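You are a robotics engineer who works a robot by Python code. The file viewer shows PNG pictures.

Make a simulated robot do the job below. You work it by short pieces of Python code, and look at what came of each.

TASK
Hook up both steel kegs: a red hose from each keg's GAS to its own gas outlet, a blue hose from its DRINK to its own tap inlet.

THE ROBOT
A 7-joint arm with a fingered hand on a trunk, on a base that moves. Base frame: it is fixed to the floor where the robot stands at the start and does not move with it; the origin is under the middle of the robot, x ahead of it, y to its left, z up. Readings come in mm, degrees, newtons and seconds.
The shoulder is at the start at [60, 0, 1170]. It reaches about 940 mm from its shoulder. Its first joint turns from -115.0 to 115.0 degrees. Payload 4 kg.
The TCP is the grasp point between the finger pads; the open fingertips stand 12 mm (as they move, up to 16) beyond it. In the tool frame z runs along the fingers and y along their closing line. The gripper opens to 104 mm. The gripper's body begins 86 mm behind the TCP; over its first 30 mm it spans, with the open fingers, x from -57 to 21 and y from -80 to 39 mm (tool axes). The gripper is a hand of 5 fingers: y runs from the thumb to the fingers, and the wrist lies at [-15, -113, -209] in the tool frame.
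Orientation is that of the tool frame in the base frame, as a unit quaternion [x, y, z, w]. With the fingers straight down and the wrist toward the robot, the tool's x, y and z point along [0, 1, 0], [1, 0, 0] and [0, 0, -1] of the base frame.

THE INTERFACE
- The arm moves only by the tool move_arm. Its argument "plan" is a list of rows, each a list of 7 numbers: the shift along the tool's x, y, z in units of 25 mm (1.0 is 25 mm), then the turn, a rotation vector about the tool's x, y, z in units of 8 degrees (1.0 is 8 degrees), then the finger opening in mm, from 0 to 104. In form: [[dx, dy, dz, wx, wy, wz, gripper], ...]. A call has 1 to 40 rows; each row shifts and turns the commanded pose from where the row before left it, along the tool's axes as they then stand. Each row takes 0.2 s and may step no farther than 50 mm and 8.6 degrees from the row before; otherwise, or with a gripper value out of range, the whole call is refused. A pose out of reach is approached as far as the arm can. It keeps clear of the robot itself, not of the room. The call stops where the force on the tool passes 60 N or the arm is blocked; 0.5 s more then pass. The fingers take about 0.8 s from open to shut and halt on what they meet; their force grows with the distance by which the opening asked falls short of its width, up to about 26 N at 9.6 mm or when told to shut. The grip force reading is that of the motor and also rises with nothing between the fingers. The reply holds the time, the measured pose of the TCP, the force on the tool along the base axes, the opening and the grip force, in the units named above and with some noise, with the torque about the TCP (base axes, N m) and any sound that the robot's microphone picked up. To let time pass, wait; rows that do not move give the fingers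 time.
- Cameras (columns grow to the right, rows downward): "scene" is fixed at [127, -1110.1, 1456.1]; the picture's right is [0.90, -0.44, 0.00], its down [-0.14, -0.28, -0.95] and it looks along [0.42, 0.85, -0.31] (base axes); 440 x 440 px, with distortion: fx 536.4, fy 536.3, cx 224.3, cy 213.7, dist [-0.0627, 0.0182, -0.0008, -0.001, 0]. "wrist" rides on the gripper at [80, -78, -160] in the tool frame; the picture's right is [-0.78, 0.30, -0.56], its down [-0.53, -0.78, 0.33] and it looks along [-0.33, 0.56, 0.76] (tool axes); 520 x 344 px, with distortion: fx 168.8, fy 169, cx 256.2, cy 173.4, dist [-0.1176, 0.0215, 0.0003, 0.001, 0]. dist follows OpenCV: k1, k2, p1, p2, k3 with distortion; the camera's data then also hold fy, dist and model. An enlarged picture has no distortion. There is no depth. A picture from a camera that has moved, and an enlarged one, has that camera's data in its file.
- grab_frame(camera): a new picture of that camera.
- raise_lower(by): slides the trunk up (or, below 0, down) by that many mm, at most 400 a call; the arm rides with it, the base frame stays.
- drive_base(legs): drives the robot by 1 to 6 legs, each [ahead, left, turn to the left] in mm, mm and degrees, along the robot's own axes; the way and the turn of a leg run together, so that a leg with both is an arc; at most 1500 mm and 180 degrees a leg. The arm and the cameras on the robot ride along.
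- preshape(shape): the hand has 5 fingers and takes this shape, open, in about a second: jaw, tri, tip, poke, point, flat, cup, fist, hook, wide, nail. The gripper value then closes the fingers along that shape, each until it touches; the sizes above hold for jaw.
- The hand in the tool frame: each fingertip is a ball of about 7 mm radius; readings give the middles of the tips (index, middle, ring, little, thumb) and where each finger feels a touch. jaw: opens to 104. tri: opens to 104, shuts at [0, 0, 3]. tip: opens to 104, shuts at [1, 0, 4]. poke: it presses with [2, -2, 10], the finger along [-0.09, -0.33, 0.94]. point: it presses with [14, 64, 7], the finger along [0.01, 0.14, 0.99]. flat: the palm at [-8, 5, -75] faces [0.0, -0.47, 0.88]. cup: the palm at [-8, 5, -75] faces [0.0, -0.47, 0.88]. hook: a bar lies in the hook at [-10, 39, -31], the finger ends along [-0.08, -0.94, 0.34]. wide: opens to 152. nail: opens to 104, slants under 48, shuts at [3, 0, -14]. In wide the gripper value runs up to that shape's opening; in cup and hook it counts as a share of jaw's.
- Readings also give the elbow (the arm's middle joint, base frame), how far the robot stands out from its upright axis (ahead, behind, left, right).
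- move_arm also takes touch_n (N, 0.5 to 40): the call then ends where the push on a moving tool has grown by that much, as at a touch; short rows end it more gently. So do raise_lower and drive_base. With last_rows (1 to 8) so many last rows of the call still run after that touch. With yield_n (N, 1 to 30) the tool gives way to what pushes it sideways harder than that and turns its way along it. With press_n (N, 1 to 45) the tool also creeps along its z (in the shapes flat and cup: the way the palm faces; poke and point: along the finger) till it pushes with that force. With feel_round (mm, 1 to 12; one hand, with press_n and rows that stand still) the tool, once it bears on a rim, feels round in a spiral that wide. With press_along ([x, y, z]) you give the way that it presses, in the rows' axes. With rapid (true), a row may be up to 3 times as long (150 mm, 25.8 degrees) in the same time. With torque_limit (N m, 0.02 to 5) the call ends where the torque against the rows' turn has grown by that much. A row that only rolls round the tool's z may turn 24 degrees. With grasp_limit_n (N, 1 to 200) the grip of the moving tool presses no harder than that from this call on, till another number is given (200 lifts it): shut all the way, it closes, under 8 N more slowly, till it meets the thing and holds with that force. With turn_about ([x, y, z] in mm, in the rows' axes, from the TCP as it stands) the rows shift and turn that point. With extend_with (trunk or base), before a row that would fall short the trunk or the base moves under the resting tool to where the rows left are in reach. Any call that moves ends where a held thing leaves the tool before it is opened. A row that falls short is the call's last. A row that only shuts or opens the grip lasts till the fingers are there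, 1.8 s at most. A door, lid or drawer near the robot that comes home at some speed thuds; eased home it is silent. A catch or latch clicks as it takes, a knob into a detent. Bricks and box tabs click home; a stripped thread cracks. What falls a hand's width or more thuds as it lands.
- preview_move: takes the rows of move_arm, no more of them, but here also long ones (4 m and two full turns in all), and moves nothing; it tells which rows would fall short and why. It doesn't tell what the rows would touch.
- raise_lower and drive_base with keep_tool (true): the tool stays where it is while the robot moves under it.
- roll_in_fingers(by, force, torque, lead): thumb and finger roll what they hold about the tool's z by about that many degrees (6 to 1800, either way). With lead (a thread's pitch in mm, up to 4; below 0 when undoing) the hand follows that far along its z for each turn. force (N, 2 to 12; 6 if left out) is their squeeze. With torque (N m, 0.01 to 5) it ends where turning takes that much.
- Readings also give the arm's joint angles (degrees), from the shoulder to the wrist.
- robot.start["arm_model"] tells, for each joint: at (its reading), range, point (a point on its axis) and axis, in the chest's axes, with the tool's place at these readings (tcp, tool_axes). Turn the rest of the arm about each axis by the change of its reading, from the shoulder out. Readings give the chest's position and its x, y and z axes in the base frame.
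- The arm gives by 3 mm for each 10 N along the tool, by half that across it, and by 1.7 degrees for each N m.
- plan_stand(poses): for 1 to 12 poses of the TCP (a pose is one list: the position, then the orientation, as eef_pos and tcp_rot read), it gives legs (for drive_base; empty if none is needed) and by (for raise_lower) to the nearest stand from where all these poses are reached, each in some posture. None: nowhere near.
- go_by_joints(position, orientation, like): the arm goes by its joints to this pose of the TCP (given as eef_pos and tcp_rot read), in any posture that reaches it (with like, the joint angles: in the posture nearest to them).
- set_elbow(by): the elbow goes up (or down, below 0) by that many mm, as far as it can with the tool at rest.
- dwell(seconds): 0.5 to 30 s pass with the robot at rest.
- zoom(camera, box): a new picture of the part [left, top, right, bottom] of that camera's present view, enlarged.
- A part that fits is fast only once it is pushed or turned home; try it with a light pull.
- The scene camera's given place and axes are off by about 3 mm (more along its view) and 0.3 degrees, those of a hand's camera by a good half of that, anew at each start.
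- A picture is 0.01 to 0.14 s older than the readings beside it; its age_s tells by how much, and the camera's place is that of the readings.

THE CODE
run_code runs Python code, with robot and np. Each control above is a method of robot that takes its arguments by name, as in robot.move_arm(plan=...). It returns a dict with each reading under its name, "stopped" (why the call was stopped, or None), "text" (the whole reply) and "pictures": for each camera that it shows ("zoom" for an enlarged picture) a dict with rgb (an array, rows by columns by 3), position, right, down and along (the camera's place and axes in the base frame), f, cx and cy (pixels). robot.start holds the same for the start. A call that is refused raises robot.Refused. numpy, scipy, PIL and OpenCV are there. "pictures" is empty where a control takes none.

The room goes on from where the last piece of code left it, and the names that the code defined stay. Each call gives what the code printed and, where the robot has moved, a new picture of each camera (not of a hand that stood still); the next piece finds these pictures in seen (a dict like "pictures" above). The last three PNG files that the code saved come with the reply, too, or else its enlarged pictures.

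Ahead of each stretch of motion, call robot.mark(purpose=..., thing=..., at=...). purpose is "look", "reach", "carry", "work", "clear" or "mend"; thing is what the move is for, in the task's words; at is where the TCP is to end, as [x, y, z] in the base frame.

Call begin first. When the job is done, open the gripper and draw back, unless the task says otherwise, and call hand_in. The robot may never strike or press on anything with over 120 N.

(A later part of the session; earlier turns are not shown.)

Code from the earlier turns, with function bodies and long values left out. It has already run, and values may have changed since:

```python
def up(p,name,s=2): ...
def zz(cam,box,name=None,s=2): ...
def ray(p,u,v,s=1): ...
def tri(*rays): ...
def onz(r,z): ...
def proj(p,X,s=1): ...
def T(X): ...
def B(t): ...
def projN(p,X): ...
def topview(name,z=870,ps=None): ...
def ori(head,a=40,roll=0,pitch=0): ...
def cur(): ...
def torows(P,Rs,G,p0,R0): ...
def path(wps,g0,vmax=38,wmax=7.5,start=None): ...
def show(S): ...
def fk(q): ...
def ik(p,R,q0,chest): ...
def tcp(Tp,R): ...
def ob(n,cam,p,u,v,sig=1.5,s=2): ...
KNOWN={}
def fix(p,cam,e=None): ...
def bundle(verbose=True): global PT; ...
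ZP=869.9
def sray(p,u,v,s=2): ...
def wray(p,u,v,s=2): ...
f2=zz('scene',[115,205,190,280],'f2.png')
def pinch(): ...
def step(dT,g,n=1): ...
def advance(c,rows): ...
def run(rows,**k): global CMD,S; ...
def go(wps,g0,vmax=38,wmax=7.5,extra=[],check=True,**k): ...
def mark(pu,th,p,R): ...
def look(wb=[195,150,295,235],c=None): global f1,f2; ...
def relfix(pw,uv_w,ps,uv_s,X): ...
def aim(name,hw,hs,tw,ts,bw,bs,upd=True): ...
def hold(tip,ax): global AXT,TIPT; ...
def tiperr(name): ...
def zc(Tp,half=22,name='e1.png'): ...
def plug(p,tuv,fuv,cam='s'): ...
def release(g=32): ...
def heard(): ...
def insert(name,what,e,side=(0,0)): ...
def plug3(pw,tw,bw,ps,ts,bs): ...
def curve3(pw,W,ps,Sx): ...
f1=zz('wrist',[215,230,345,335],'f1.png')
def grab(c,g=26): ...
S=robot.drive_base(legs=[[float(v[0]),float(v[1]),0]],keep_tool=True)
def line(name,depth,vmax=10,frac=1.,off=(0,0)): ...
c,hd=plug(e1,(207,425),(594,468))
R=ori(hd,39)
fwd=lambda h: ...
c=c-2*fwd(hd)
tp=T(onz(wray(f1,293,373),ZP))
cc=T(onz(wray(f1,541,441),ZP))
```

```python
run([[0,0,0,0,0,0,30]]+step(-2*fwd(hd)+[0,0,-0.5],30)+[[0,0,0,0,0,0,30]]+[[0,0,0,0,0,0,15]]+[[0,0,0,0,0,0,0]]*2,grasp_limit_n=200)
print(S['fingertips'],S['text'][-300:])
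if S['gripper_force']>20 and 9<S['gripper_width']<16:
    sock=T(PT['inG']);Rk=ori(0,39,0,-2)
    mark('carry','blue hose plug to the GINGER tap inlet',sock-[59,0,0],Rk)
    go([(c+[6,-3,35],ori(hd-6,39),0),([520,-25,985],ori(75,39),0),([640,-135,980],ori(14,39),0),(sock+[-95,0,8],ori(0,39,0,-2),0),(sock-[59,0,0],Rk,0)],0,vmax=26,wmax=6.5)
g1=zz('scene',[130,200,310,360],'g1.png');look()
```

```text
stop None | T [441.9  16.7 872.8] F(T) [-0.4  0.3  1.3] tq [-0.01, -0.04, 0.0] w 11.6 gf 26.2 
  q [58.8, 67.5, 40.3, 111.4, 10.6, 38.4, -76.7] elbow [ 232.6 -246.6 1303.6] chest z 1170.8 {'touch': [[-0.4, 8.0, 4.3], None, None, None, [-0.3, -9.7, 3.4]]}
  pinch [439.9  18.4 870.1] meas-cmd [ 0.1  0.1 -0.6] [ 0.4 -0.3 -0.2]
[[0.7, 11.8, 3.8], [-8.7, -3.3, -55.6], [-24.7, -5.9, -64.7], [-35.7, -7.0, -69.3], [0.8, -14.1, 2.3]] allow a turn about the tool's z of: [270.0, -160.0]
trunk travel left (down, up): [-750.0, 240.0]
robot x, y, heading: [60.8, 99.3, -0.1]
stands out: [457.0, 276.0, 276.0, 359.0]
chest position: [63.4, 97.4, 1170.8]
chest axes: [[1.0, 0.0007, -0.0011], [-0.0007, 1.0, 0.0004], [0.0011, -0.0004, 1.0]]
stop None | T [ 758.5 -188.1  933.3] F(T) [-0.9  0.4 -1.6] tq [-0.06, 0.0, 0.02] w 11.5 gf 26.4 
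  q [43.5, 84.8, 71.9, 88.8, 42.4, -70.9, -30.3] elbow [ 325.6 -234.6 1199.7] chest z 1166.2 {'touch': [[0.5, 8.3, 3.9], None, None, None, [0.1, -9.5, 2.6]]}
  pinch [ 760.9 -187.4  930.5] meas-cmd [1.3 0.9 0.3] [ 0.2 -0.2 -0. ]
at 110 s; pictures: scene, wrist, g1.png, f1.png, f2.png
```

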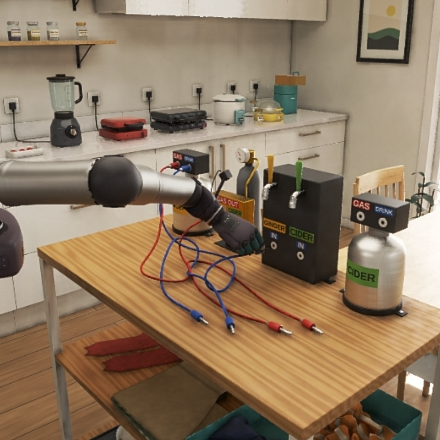

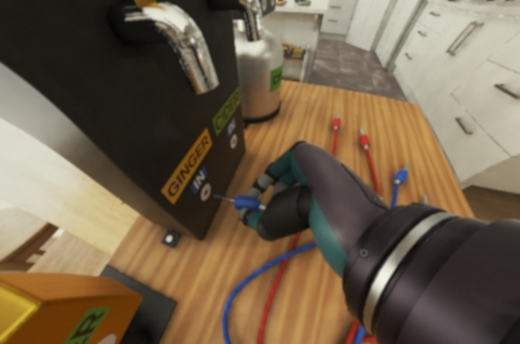

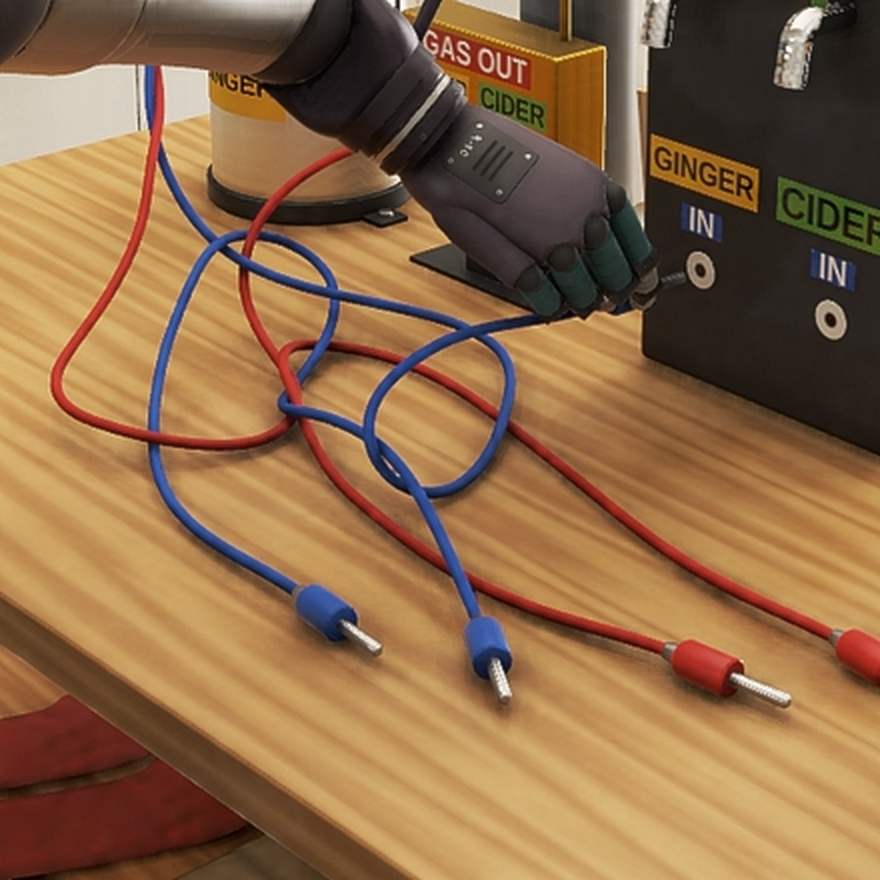

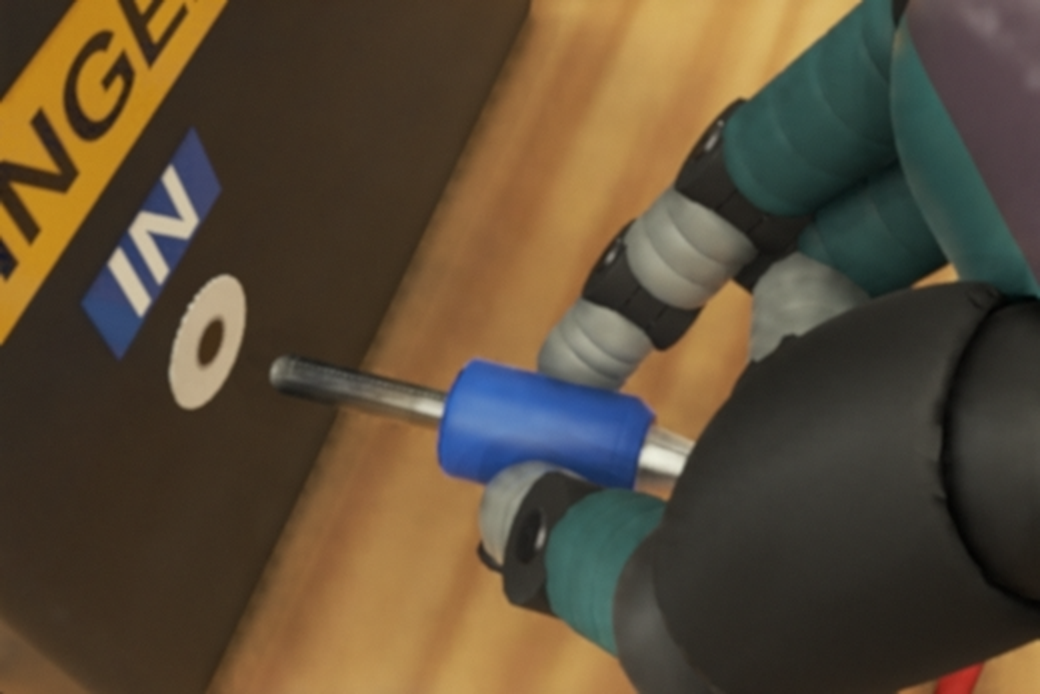

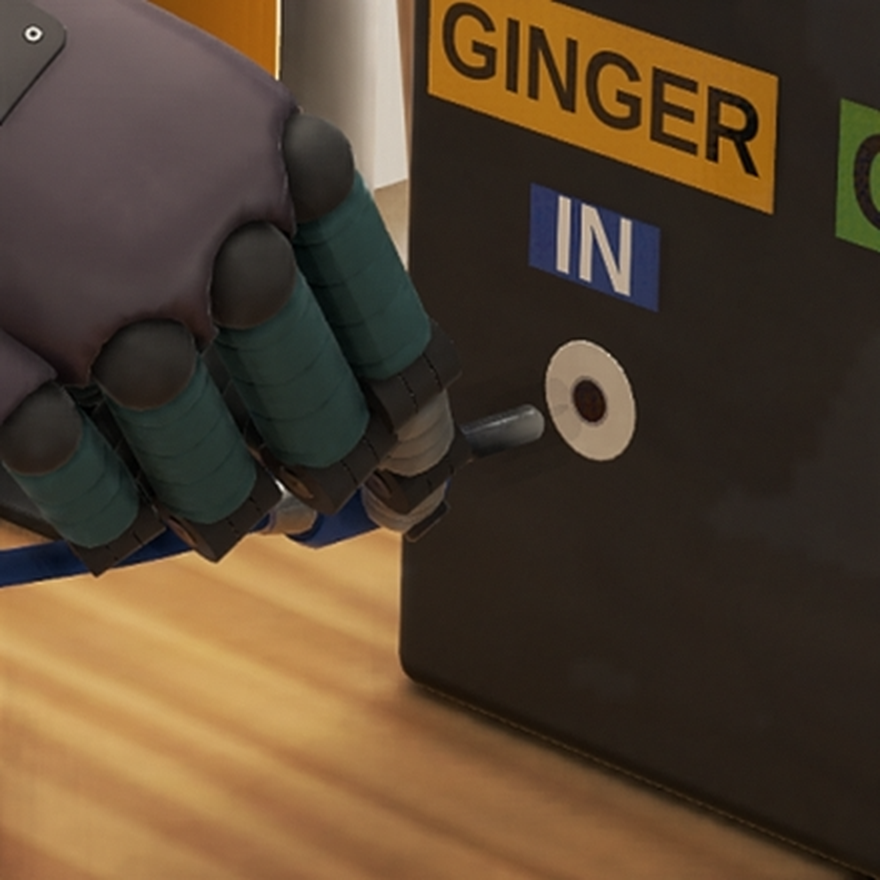

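```python
tip,ax=aim('inG',(208,342),(590,401),(289,373),(526,422),(672,463),(262,512));hold(tip,ax)
run(line('inG',-5,frac=0.7));tiperr('inG');look()
```

```text
err [-1.47, 1.7, 3.78, -0.08, 0.15, 0.01] [0.2, 0.84, -1.29, 0.02, 0.34, 0.02] rms 0.6626402665909231
hole [ 819.2 -188.3  929.3] tip [ 804.9 -187.1  928.7] [0.0, 0.0] tip-hole [-14.3   1.2  -0.6] tip-pinch [44.   0.3 -1.8] yaw 1.5 pitch -1.2
stop None | T [ 767.8 -189.2  931.6] F(T) [ 0.4  0.4 -0.1] tq [0.02, 0.0, -0.01] w 11.5 gf 25.6 
  q [42.0, 85.2, 71.9, 86.6, 42.3, -71.0, -29.7] elbow [ 333.  -230.1 1196.8] chest z 1166.2 {'touch': [[0.2, 8.6, 3.5], None, None, None, [0.7, -8.6, 1.8]]}
  pinch [ 770.2 -188.5  928.8] meas-cmd [ 1.4  0.2 -1.2] [ 0.3 -0.   0.1]
  tip-hole [-4.9 -0.6 -1.7] yaw 0.6 pitch -0.5
at 111 s; pictures: scene, wrist, f1.png, f2.png
```

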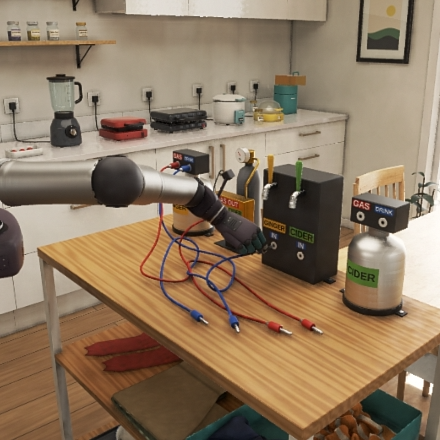

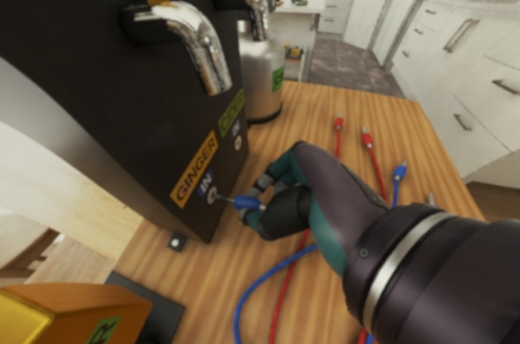

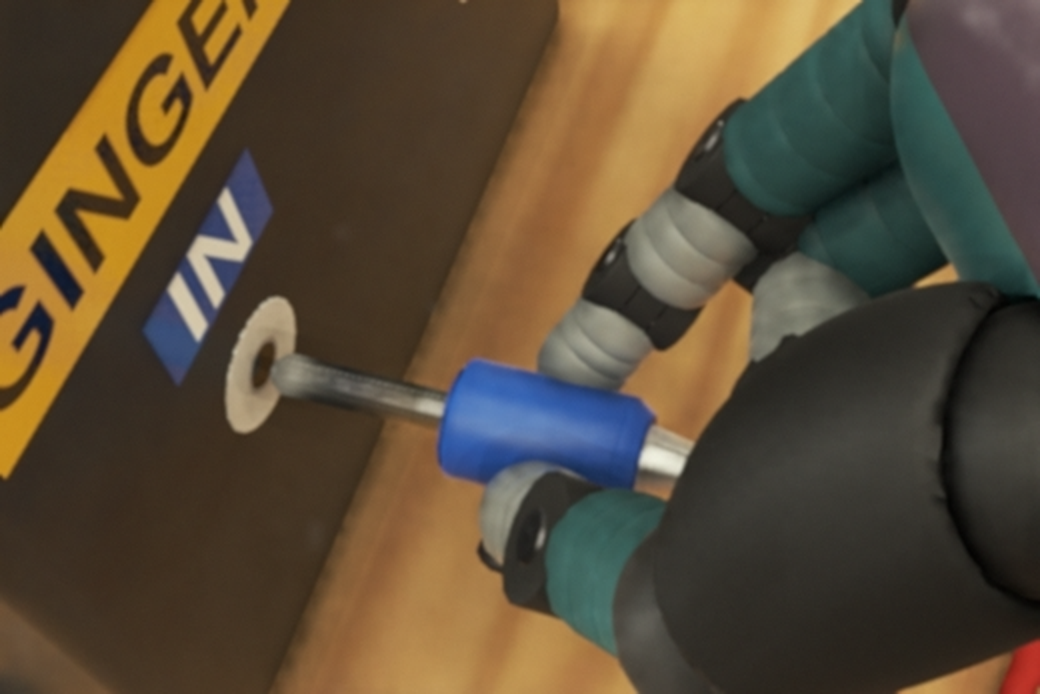

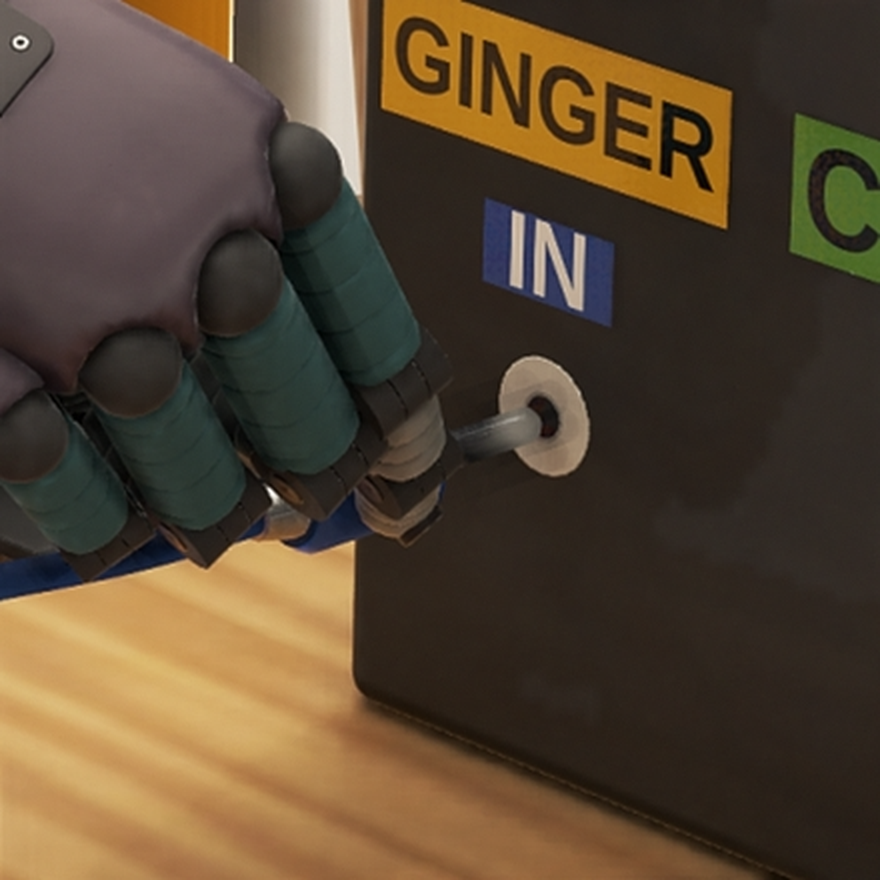

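```python
tip,ax=aim('inG',(262,365),(544,416),(289,374),(525,426),(672,463),(255,518),upd=False);hold(tip,ax)
e=T(tip-PT['inG'])
print(insert('inG','blue hose plug into the GINGER tap inlet',e*[1,0.9,0.9]));look()
topview('top.png')
```

```text
hole [ 819.2 -188.3  929.3] tip [ 814.8 -188.3  928.5] [0.1, 0.1] tip-hole [-4.4  0.1 -0.8] tip-pinch [44.5  0.2 -0.3] yaw 0.6 pitch -0.7
stop None | T [ 782.  -189.2  933.2] F(T) [-4.2  0.2  0.2] tq [-0.01, 0.04, -0.01] w 11.5 gf 26.8 
  q [39.9, 85.4, 71.9, 83.2, 43.2, -70.3, -30.8] elbow [ 342.4 -223.3 1193.9] chest z 1166.3 {'touch': [[-0.3, 8.0, 3.9], None, None, None, [0.3, -9.0, 2.6]]}
  pinch [ 784.4 -188.6  930.4] meas-cmd [-0.9  0.2 -0.3] [ 0.   0.1 -0.1]
  tip-hole [ 9.7 -0.2  0.7] yaw 0.3 pitch -0.9
stop None | T [ 803.9 -189.7  933. ] F(T) [-21.4   2.8   3.3] tq [0.03, 0.07, -0.12] w 11.6 gf 26.3 
  q [36.4, 87.6, 72.7, 76.8, 43.2, -69.5, -33.4] elbow [ 361.1 -210.3 1186.5] chest z 1173.5 {'touch': [[0.2, 8.5, 4.4], None, None, None, [-3.0, -9.5, 2.5]]}
  pinch [ 806.3 -189.1  930.2] meas-cmd [-6.3 -0.3 -0.5] [ 0.1  0.3 -0.3]
  tip-hole [31.6 -0.9  0.4] yaw 0.1 pitch -1.0
['heard: snap']
stop None | T [ 800.2 -188.1  934.2] F(T) [ 6.6 -2.2  0.2] tq [0.0, -0.04, -0.05] w 11.6 gf 25.6 
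  q [37.6, 87.2, 72.4, 79.1, 42.4, -69.5, -32.1] elbow [ 357.9 -214.4 1189.4] chest z 1172.9 {'touch': [[1.3, 7.9, 4.1], None, None, None, [-0.8, -8.5, 3.4]]}
  pinch [ 802.6 -187.5  931.4] meas-cmd [3.9 1.4 0.7] [ 0.1 -0.1 -0. ]
  tip-hole [27.9  1.   1.9] yaw 0.4 pitch -0.6
[]
True
at 116 s; pictures: scene, wrist, f1.png, f2.png, top.png
```

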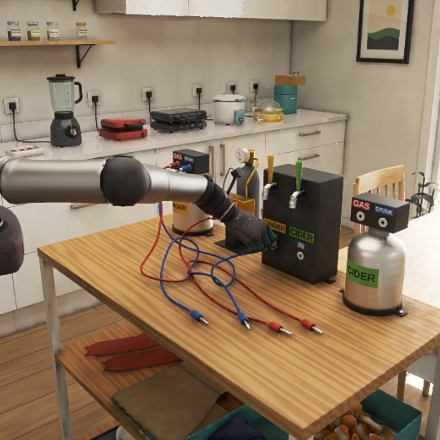

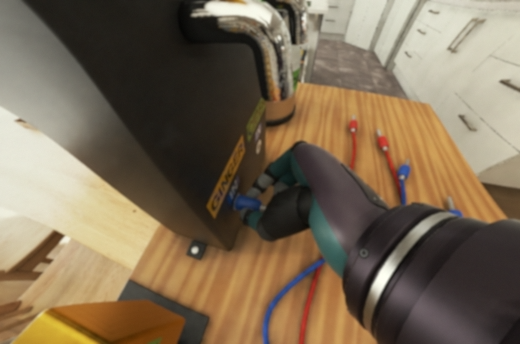

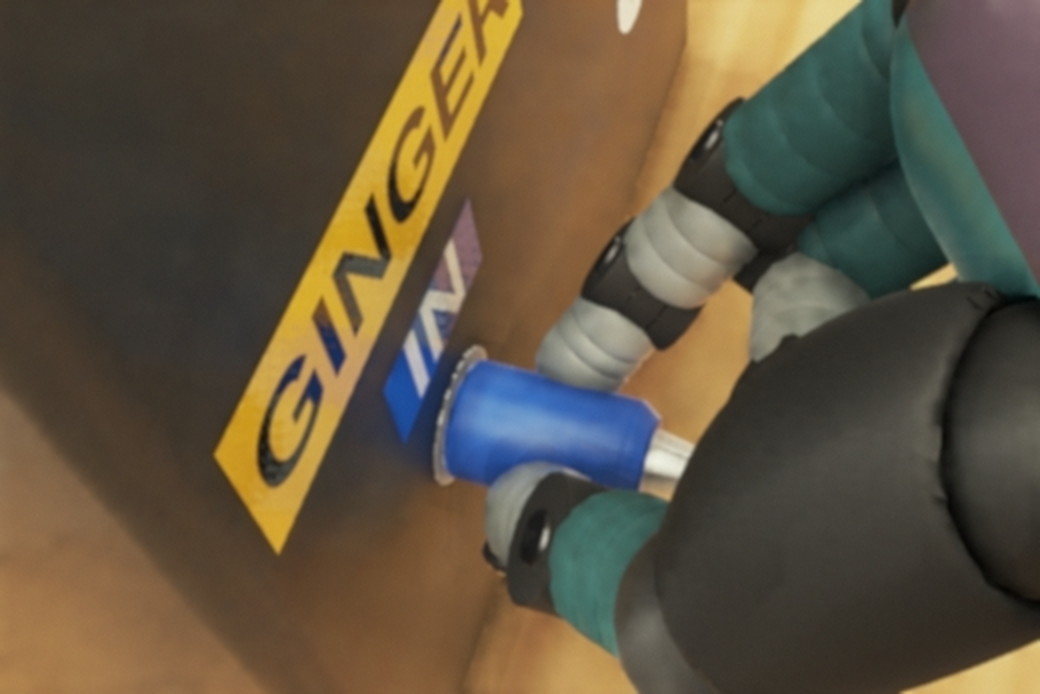

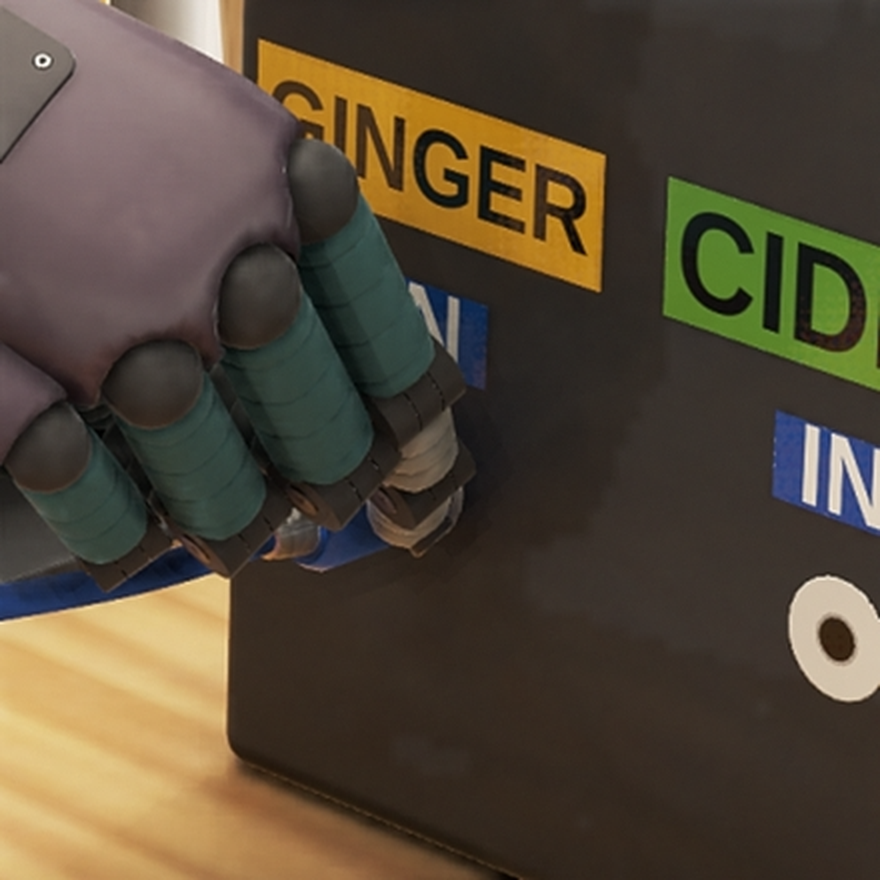

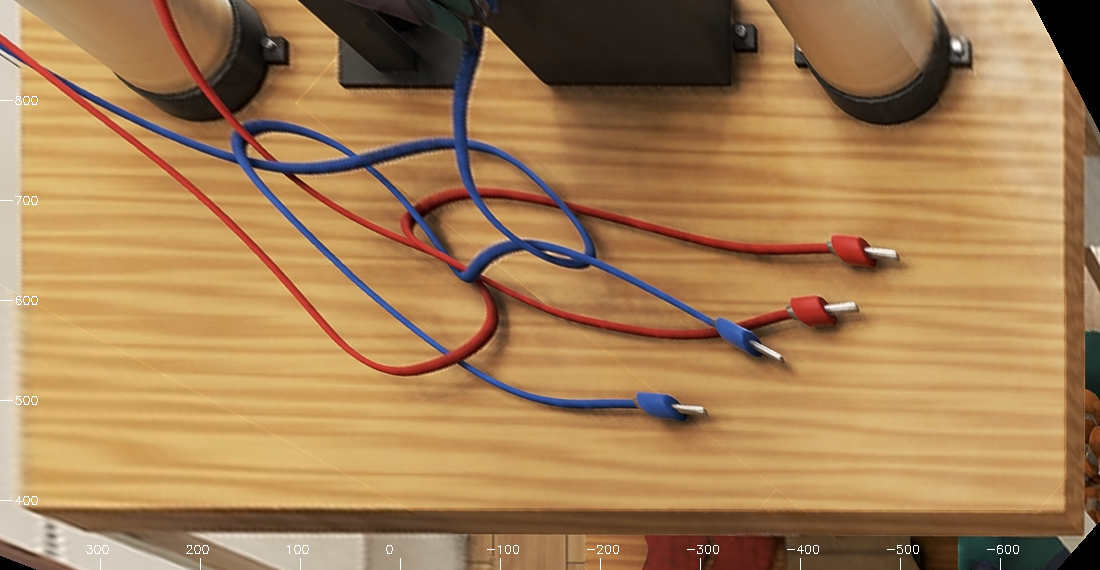

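```python
g1=zz('scene',[150,225,270,335],'g1.png')
e1=zz('scene',[185,295,260,345],'e1.png')
f1=zz('wrist',[335,105,475,225],'f1.png')
```

```text
at 116 s; pictures: g1.png, e1.png, f1.png
```

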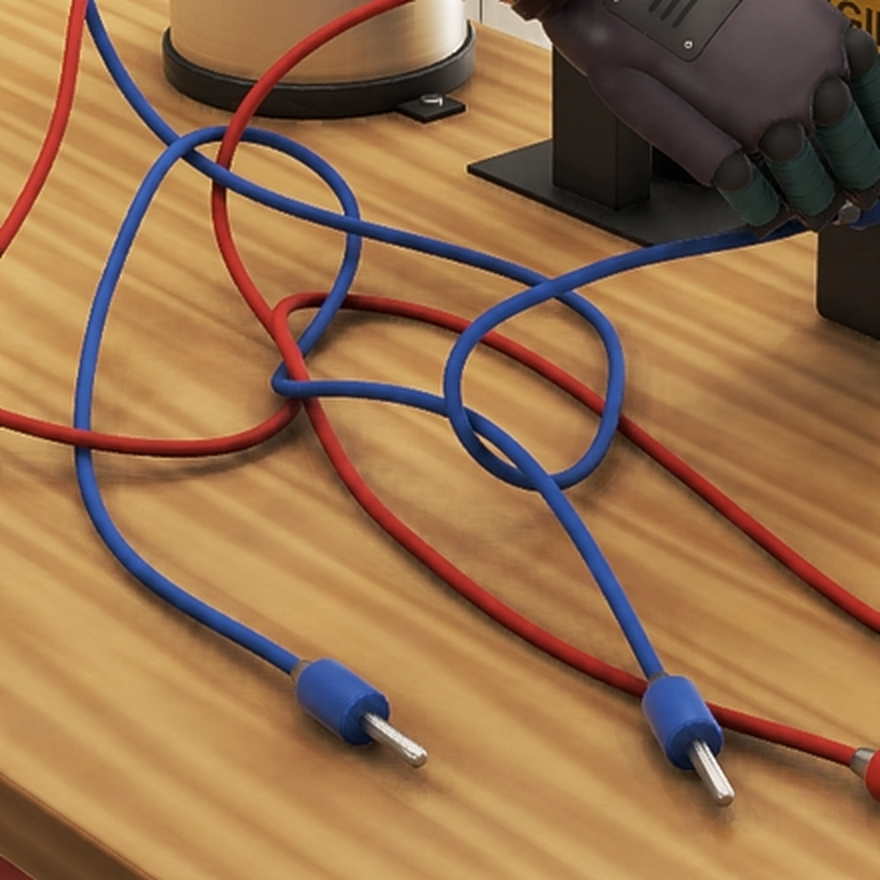

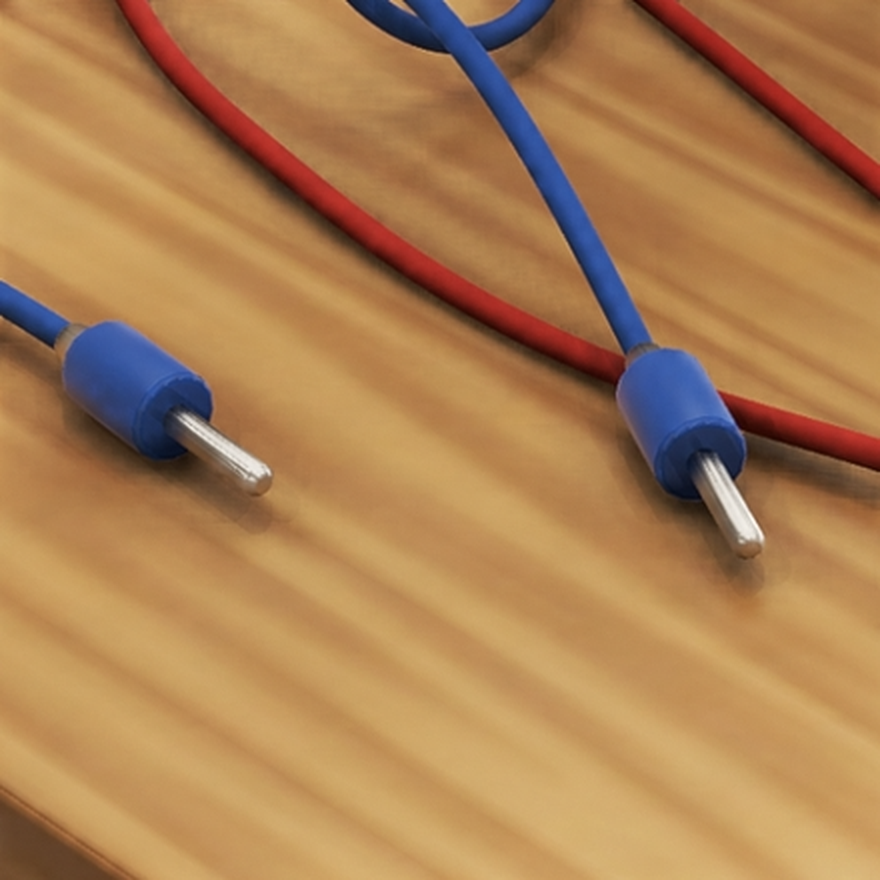

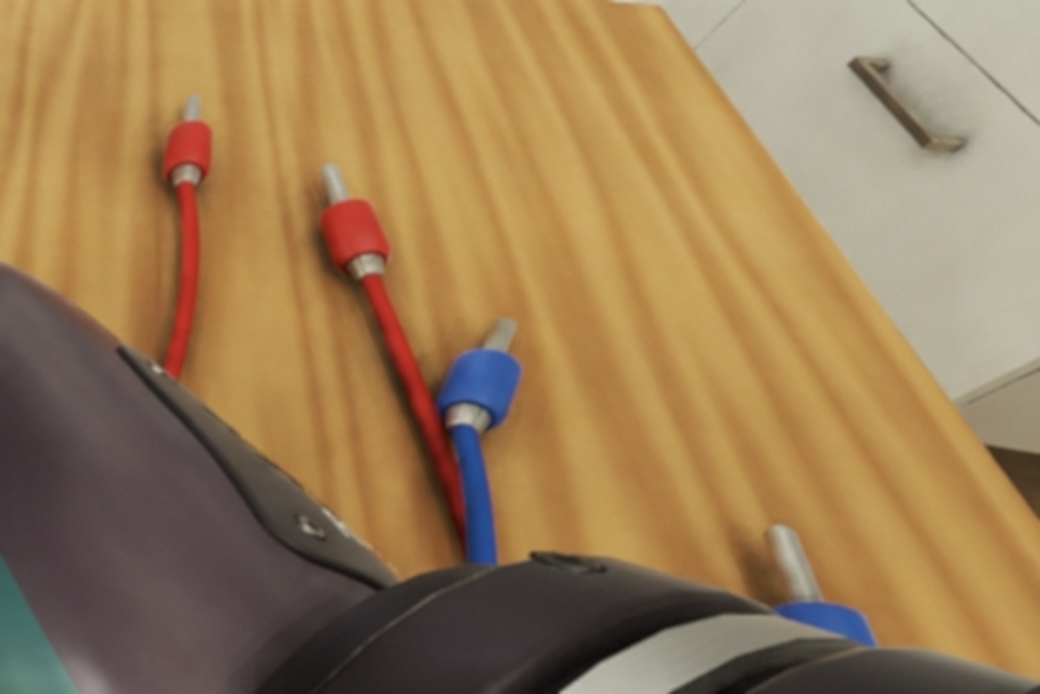

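```python
for uw,us in (((505,327),(747,540)),((464,428),(640,351))):
    X,e=tri(wray(f1,*uw),sray(e1,*us));print(T(X),e)
cB,hB=plug(e1,(747,540),(640,351));cA,hA=plug(e1,(256,478),(66,342))
print([T(onz(sray(e1,*q),865)) for q in ((480,305),(600,365),(740,412),(870,452))])
def segd(a_,b_,c_,d_):
    t=np.linspace(0,1,25)[:,None];P=a_+(b_-a_)*t;Q=c_+(d_-c_)*t;return np.linalg.norm(P[:,None]-Q[None],axis=2).min()
def clear(p,R,elbow=None):
    "clearances (mm) of wrist, forearm, camera to taps, tap box, cider keg; p is the TCP"
    X=lambda x:T(p+R.apply(x));A=np.array
    parts={'wrist':(X([-15,-113,-209]),X([-15,-71,-153]),43),'cam':(X([85,-86,-171]),X([85,-86,-171]),24),'brk':(X([25,-85,-170]),X([85,-86,-171]),8),'back':(X([5,-40,-125]),X([8,35,-80]),18)}
    if elbow is not None: parts['fore']=(X([-15,-113,-209]),elbow,43)
    obs={'spC':(A([777,-284,1066]),A([779,-284,1108]),10),'hC':(A([799,-284,1110]),A([799,-284,1178]),11),'spG':(A([777,-189,1066]),A([779,-189,1108]),10),'hG':(A([799,-189,1110]),A([799,-189,1178]),11),'keg':(A([847,-482,870]),A([847,-482,990]),70),'head':(A([850,-462,1085]),A([850,-502,1085]),40),'gauge':(A([845,0,1130]),A([865,0,900]),38)}
    out={}
    for k,(a_,b_,r) in parts.items():
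        dd={o:segd(a_,b_,c_,d_)-r-r2 for o,(c_,d_,r2) in obs.items()}
        P=a_+(b_-a_)*np.linspace(0,1,25)[:,None];dd['box']=np.linalg.norm(P-np.clip(P,[819,-328,860],[930,-145,1140]),axis=1).min()-r
        o=min(dd,key=dd.get);out[k]=(o,round(dd[o]))
    return out
for a_ in (35,40,45):
    R=ori(hB,a_);p=tcp(cB,R);q,e=ik(p,R,np.array([0,66,0,70,150,-86,30.]),B([84,-200,1170]));el=T(fk(q)[2][3]+B([84,-200,1170]))
    print(a_,q,e.round(1),T(p+R.apply([-15,-113,-209])),clear(p,R,el))
for a_,ro in ((38,0),(38,20),(38,30),(33,30)):
    R=ori(0,a_,ro);print(a_,ro,clear(tcp(T(PT['inC'])-[13,0,0],R),R))
```

```text
[ 539.4 -382.9  869.7] [1.2, 1.2]
[ 567.8 -325.1  874.3] [0.4, 0.4]
len 72.7 head -117.5 [ 561.5 -343.   869.9]
len 64.4 head -95.1 [ 491.2 -267.2  869.9]
[array([ 569. , -278.6,  865. ]), array([ 570.3, -311.9,  865. ]), array([ 577.8, -343. ,  865. ]), array([ 585.6, -370. ,  865. ])]
35 [ -6.3  72.2   5.2  61.8 164.  -94.8  40.6] 0.0 [ 723.2 -275.7 1035.4] {'wrist': ('spC', 9), 'cam': ('spC', 110), 'brk': ('spC', 97), 'back': ('spC', 145), 'fore': ('spC', 9)}
40 [ -9.   74.4   2.6  59.2 164.  -97.5  42.8] 0.0 [ 729.6 -263.3 1023.1] {'wrist': ('spC', 14), 'cam': ('spC', 97), 'brk': ('spC', 92), 'back': ('spC', 144), 'fore': ('spC', 14)}
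45 [ -10.6   76.9    1.8   56.4  162.6 -100.7   45.7] 0.0 [ 735.6 -252.  1009.6] {'wrist': ('spC', 24), 'cam': ('spC', 85), 'brk': ('spC', 89), 'back': ('spC', 145), 'fore': ('spC', 24)}
38 0 {'wrist': ('spG', 33), 'cam': ('spG', -15), 'brk': ('spG', 1), 'back': ('spC', 30)}
38 20 {'wrist': ('spG', 43), 'cam': ('spG', 19), 'brk': ('spG', 35), 'back': ('spC', 32)}
38 30 {'wrist': ('spG', 58), 'cam': ('box', 38), 'brk': ('box', 54), 'back': ('spC', 32)}
33 30 {'wrist': ('spG', 46), 'cam': ('box', 25), 'brk': ('box', 41), 'back': ('spC', 28)}
at 116 s; pictures: none, as the robot has not moved
```

```python
p,Rr=release()
go([(p+[-28,0,26],Rr,32),([690,-160,1000],ori(-15,40),30),([590,-100,1020],ori(-55,40),28)],32,vmax=36)
cB=np.array([557.8,-345.3,872.7])+2*fwd(-116);RB=ori(-108,41)
mark('reach','second blue hose, first plug',cB,RB)
b0=T([*S['robot x, y, heading'][:2],0]);v=B([78-b0[0],-205-b0[1],0]);print(b0,v)
S=robot.drive_base(legs=[[float(v[0]),float(v[1]),0]]);show(S);CMD=cur();print(T([*S['robot x, y, heading'][:2],0]),S['robot x, y, heading'],pinch())
wp=[([505,-362,950],ori(-100,41),26),(cB+[-12,-2,24],RB,24)]
rows=path([(tcp(p_,R_),R_,g) for p_,R_,g in wp],28,32,7,start=CMD);print(robot.preview_move(plan=rows)['text'])
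for k in range(2,len(rows)+1,2): print(clear(*advance(CMD,rows[:k]))['wrist'],end=' ')
```

```text
stop None | T [ 800.5 -188.4  932.9] F(T) [-0.1 -0.7  0.5] tq [0.01, -0.03, 0.0] w 31.4 gf 0.1 
  q [37.6, 87.1, 72.4, 78.9, 42.7, -69.4, -32.3] elbow [ 355.  -214.2 1192.3] chest z 1171.6 {}
  pinch [ 803.  -187.7  930.1] meas-cmd [ 4.2  1.1 -0.6] [ 0.2 -0.  -0. ]
stop None | T [ 588.   -97.6 1022.4] F(T) [ 0.2  0.  -0.4] tq [-0.03, 0.01, -0.01] w 28.7 gf 0.2 
  q [27.9, 68.0, 70.2, 99.6, 86.7, -115.3, 27.1] elbow [ 382.7 -158.2 1303.8] chest z 1171.9 {}
  pinch [ 590.   -99.3 1019.7] meas-cmd [-0.   0.7 -0.3] [ 0.  -0.1  0.2]
[84.4 80.2  0. ] [  67.6 -277.1    0. ]
stop None | T [ 585.4 -379.5 1022.7] F(T) [-0.   1.1 -0.7] tq [0.02, 0.02, 0.01] w 28.7 gf 0.0 
  q [27.9, 68.0, 70.2, 99.5, 86.7, -115.3, 27.0] elbow [ 376.9 -439.6 1301.8] chest z 1174.2 {}
[  80.9 -205.8    0. ] [131.4, -177.8, 0.3] [ 587.5 -381.1 1020. ]
every row is in reach
fingertips at the last pose, as now bent (base frame): [[594.0, -195.0, 896.0], [622.0, -157.0, 929.0], [625.0, -138.0, 925.0], [627.0, -125.0, 922.0], [639.0, -196.0, 897.0]]
('spG', 150) ('spG', 138) ('spG', 112) ('spG', 88) ('spC', 47)
at 125 s; pictures: scene, wrist
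```

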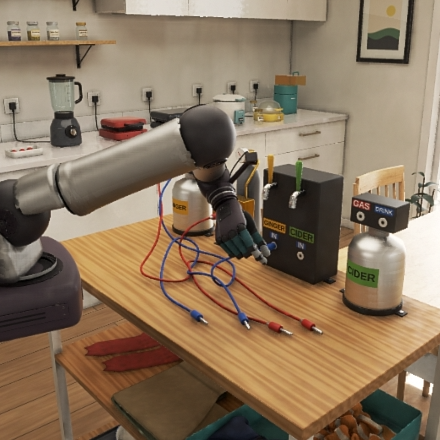

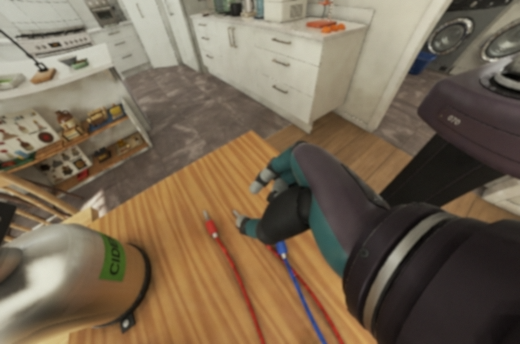

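```python
run(rows)
look([195,160,295,245]);e1=zc(cB,24)
print(clear(*cur(),T(S['elbow'])))
```

```text
stop None | T [ 544.5 -346.   899.8] F(T) [-0.3  0.3 -0.2] tq [-0.02, 0.0, 0.01] w 23.7 gf 0.1 
  q [9.2, 75.0, 39.3, 70.4, 130.9, -104.8, 57.1] elbow [ 445.7 -357.  1264.5] chest z 1174.6 {}
  pinch [ 544.4 -348.7  897.1] meas-cmd [-0.6  0.4  0.4] [0.1 0.2 0.1]
{'wrist': ('spC', 39), 'cam': ('spC', 109), 'brk': ('spC', 107), 'back': ('spC', 155), 'fore': ('spC', 39)}
at 128 s; pictures: scene, wrist, f1.png, f2.png, e1.png
```

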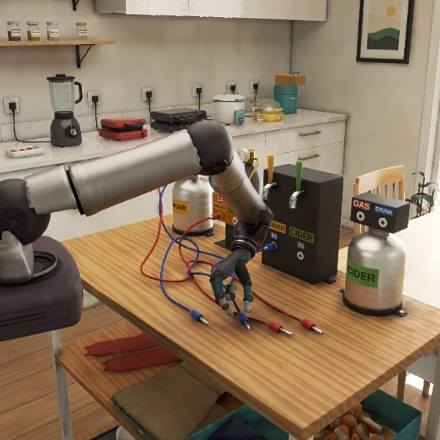

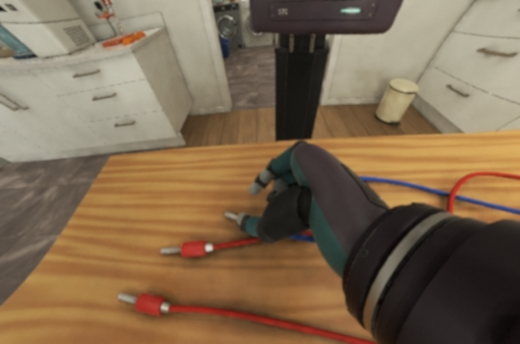

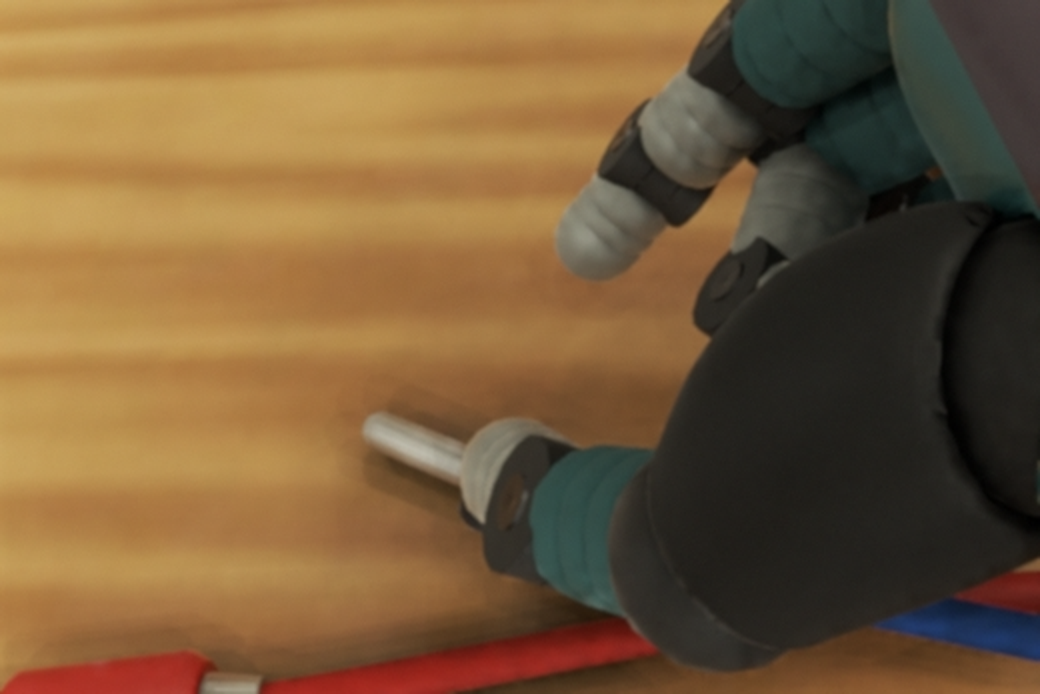

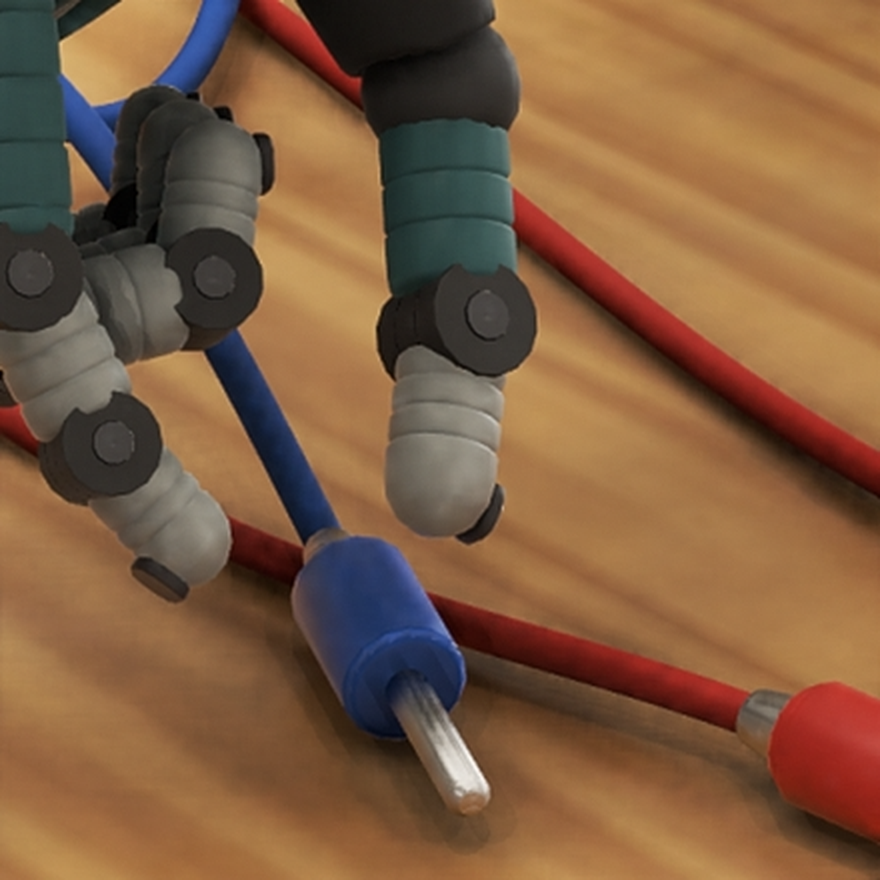

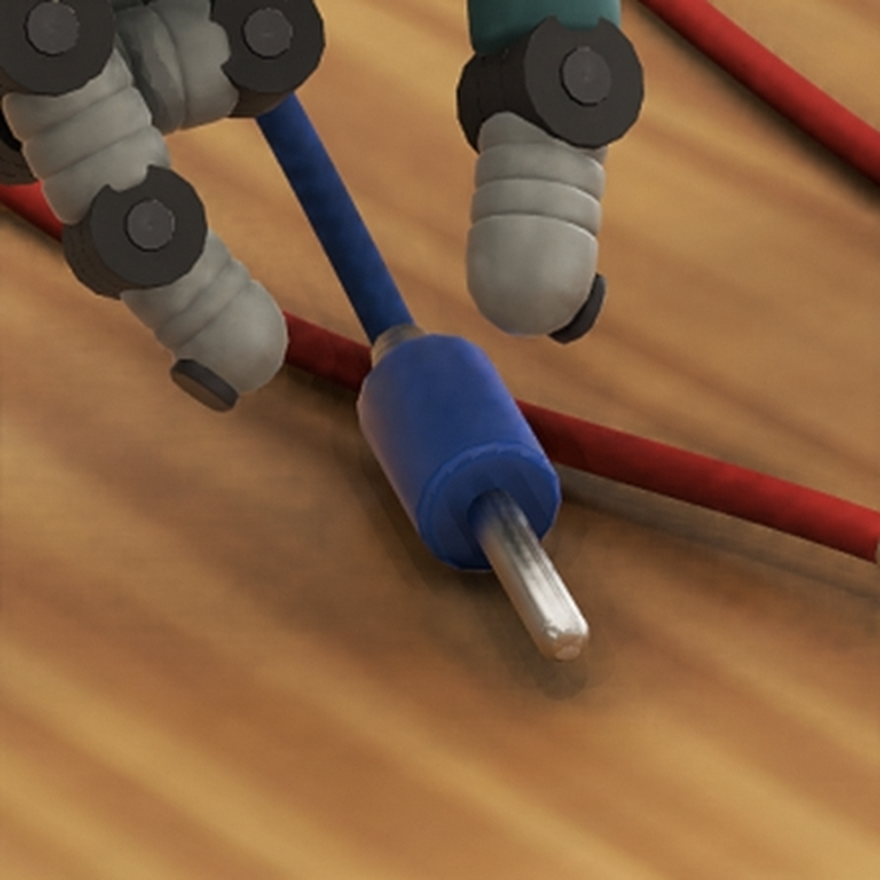

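```python
p_,R_=cur();KNOWN['idx2']=p_+R_.apply(S['fingertips'][0]);KNOWN['th2']=p_+R_.apply(S['fingertips'][4])
ob('idx2','w',f1,597,238,4);ob('idx2','s',f2,185,541,5);ob('th2','s',f2,442,482,5);ob('BBt','w',f1,381,430,2);ob('BBt','s',e1,563,635,3)
bundle(False)
for n in ('idx2','th2'): print(n,T(KNOWN[n]),proj(fix(f2,'s'),KNOWN[n],2))
c,hd,pt=plug3(f1,(381,430),(460,465),e1,(563,635),(396,342))
print([T(onz(wray(f1,*q),865)) for q in ((400,680),(520,655),(630,638))],T(PT['inC']))
```

```text
err [-2.3, 1.18, 4.67, -0.09, 0.18, 0.02] [0.25, 0.93, -1.35, 0.03, 0.33, 0.01] rms 0.6342724105848717
idx2 [ 524.9 -342.6  897. ] [183.8 543. ]
th2 [ 563.2 -353.9  897.9] [442.7 478.1]
tip [ 541.7 -381.7  868.4] [0.1, 0.1] len 69.5 head -116.7 pitch -1.4 centre [ 560.6 -344.2  869.5]
[array([ 580.4, -375.9,  865. ]), array([ 577.5, -357.8,  865. ]), array([ 575.7, -341.2,  865. ])] [ 818.8 -282.1  929.7]
at 128 s; pictures: none, as the robot has not moved
```

```python
c=np.array([559.3,-346.2,871.0]);RB=ori(-110,41)
go([(c+20*fwd(-116.5)+[0,0,9],RB,23),(c+17*fwd(-116.5)+[0,0,0.5],RB,23),(c,RB,23)],24,vmax=10,touch_n=5)
look([195,160,295,245]);print(clear(*cur(),T(S['elbow'])))
```

```text
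stop None | T [ 559.  -342.1  873.9] F(T) [-1.1 -0.9  0.5] tq [-0.02, -0.04, -0.01] w 23.0 gf 0.1 
  q [7.2, 79.7, 38.4, 63.5, 130.9, -105.1, 56.7] elbow [ 458.  -349.  1236.7] chest z 1174.6 {}
  pinch [ 558.8 -344.8  871.2] meas-cmd [-0.5  1.4  0.2] [-0.  -0.1 -0.1]
{'wrist': ('spC', 34), 'cam': ('spC', 94), 'brk': ('spC', 98), 'back': ('spC', 152), 'fore': ('spC', 34)}
at 131 s; pictures: scene, wrist, f1.png, f2.png
```

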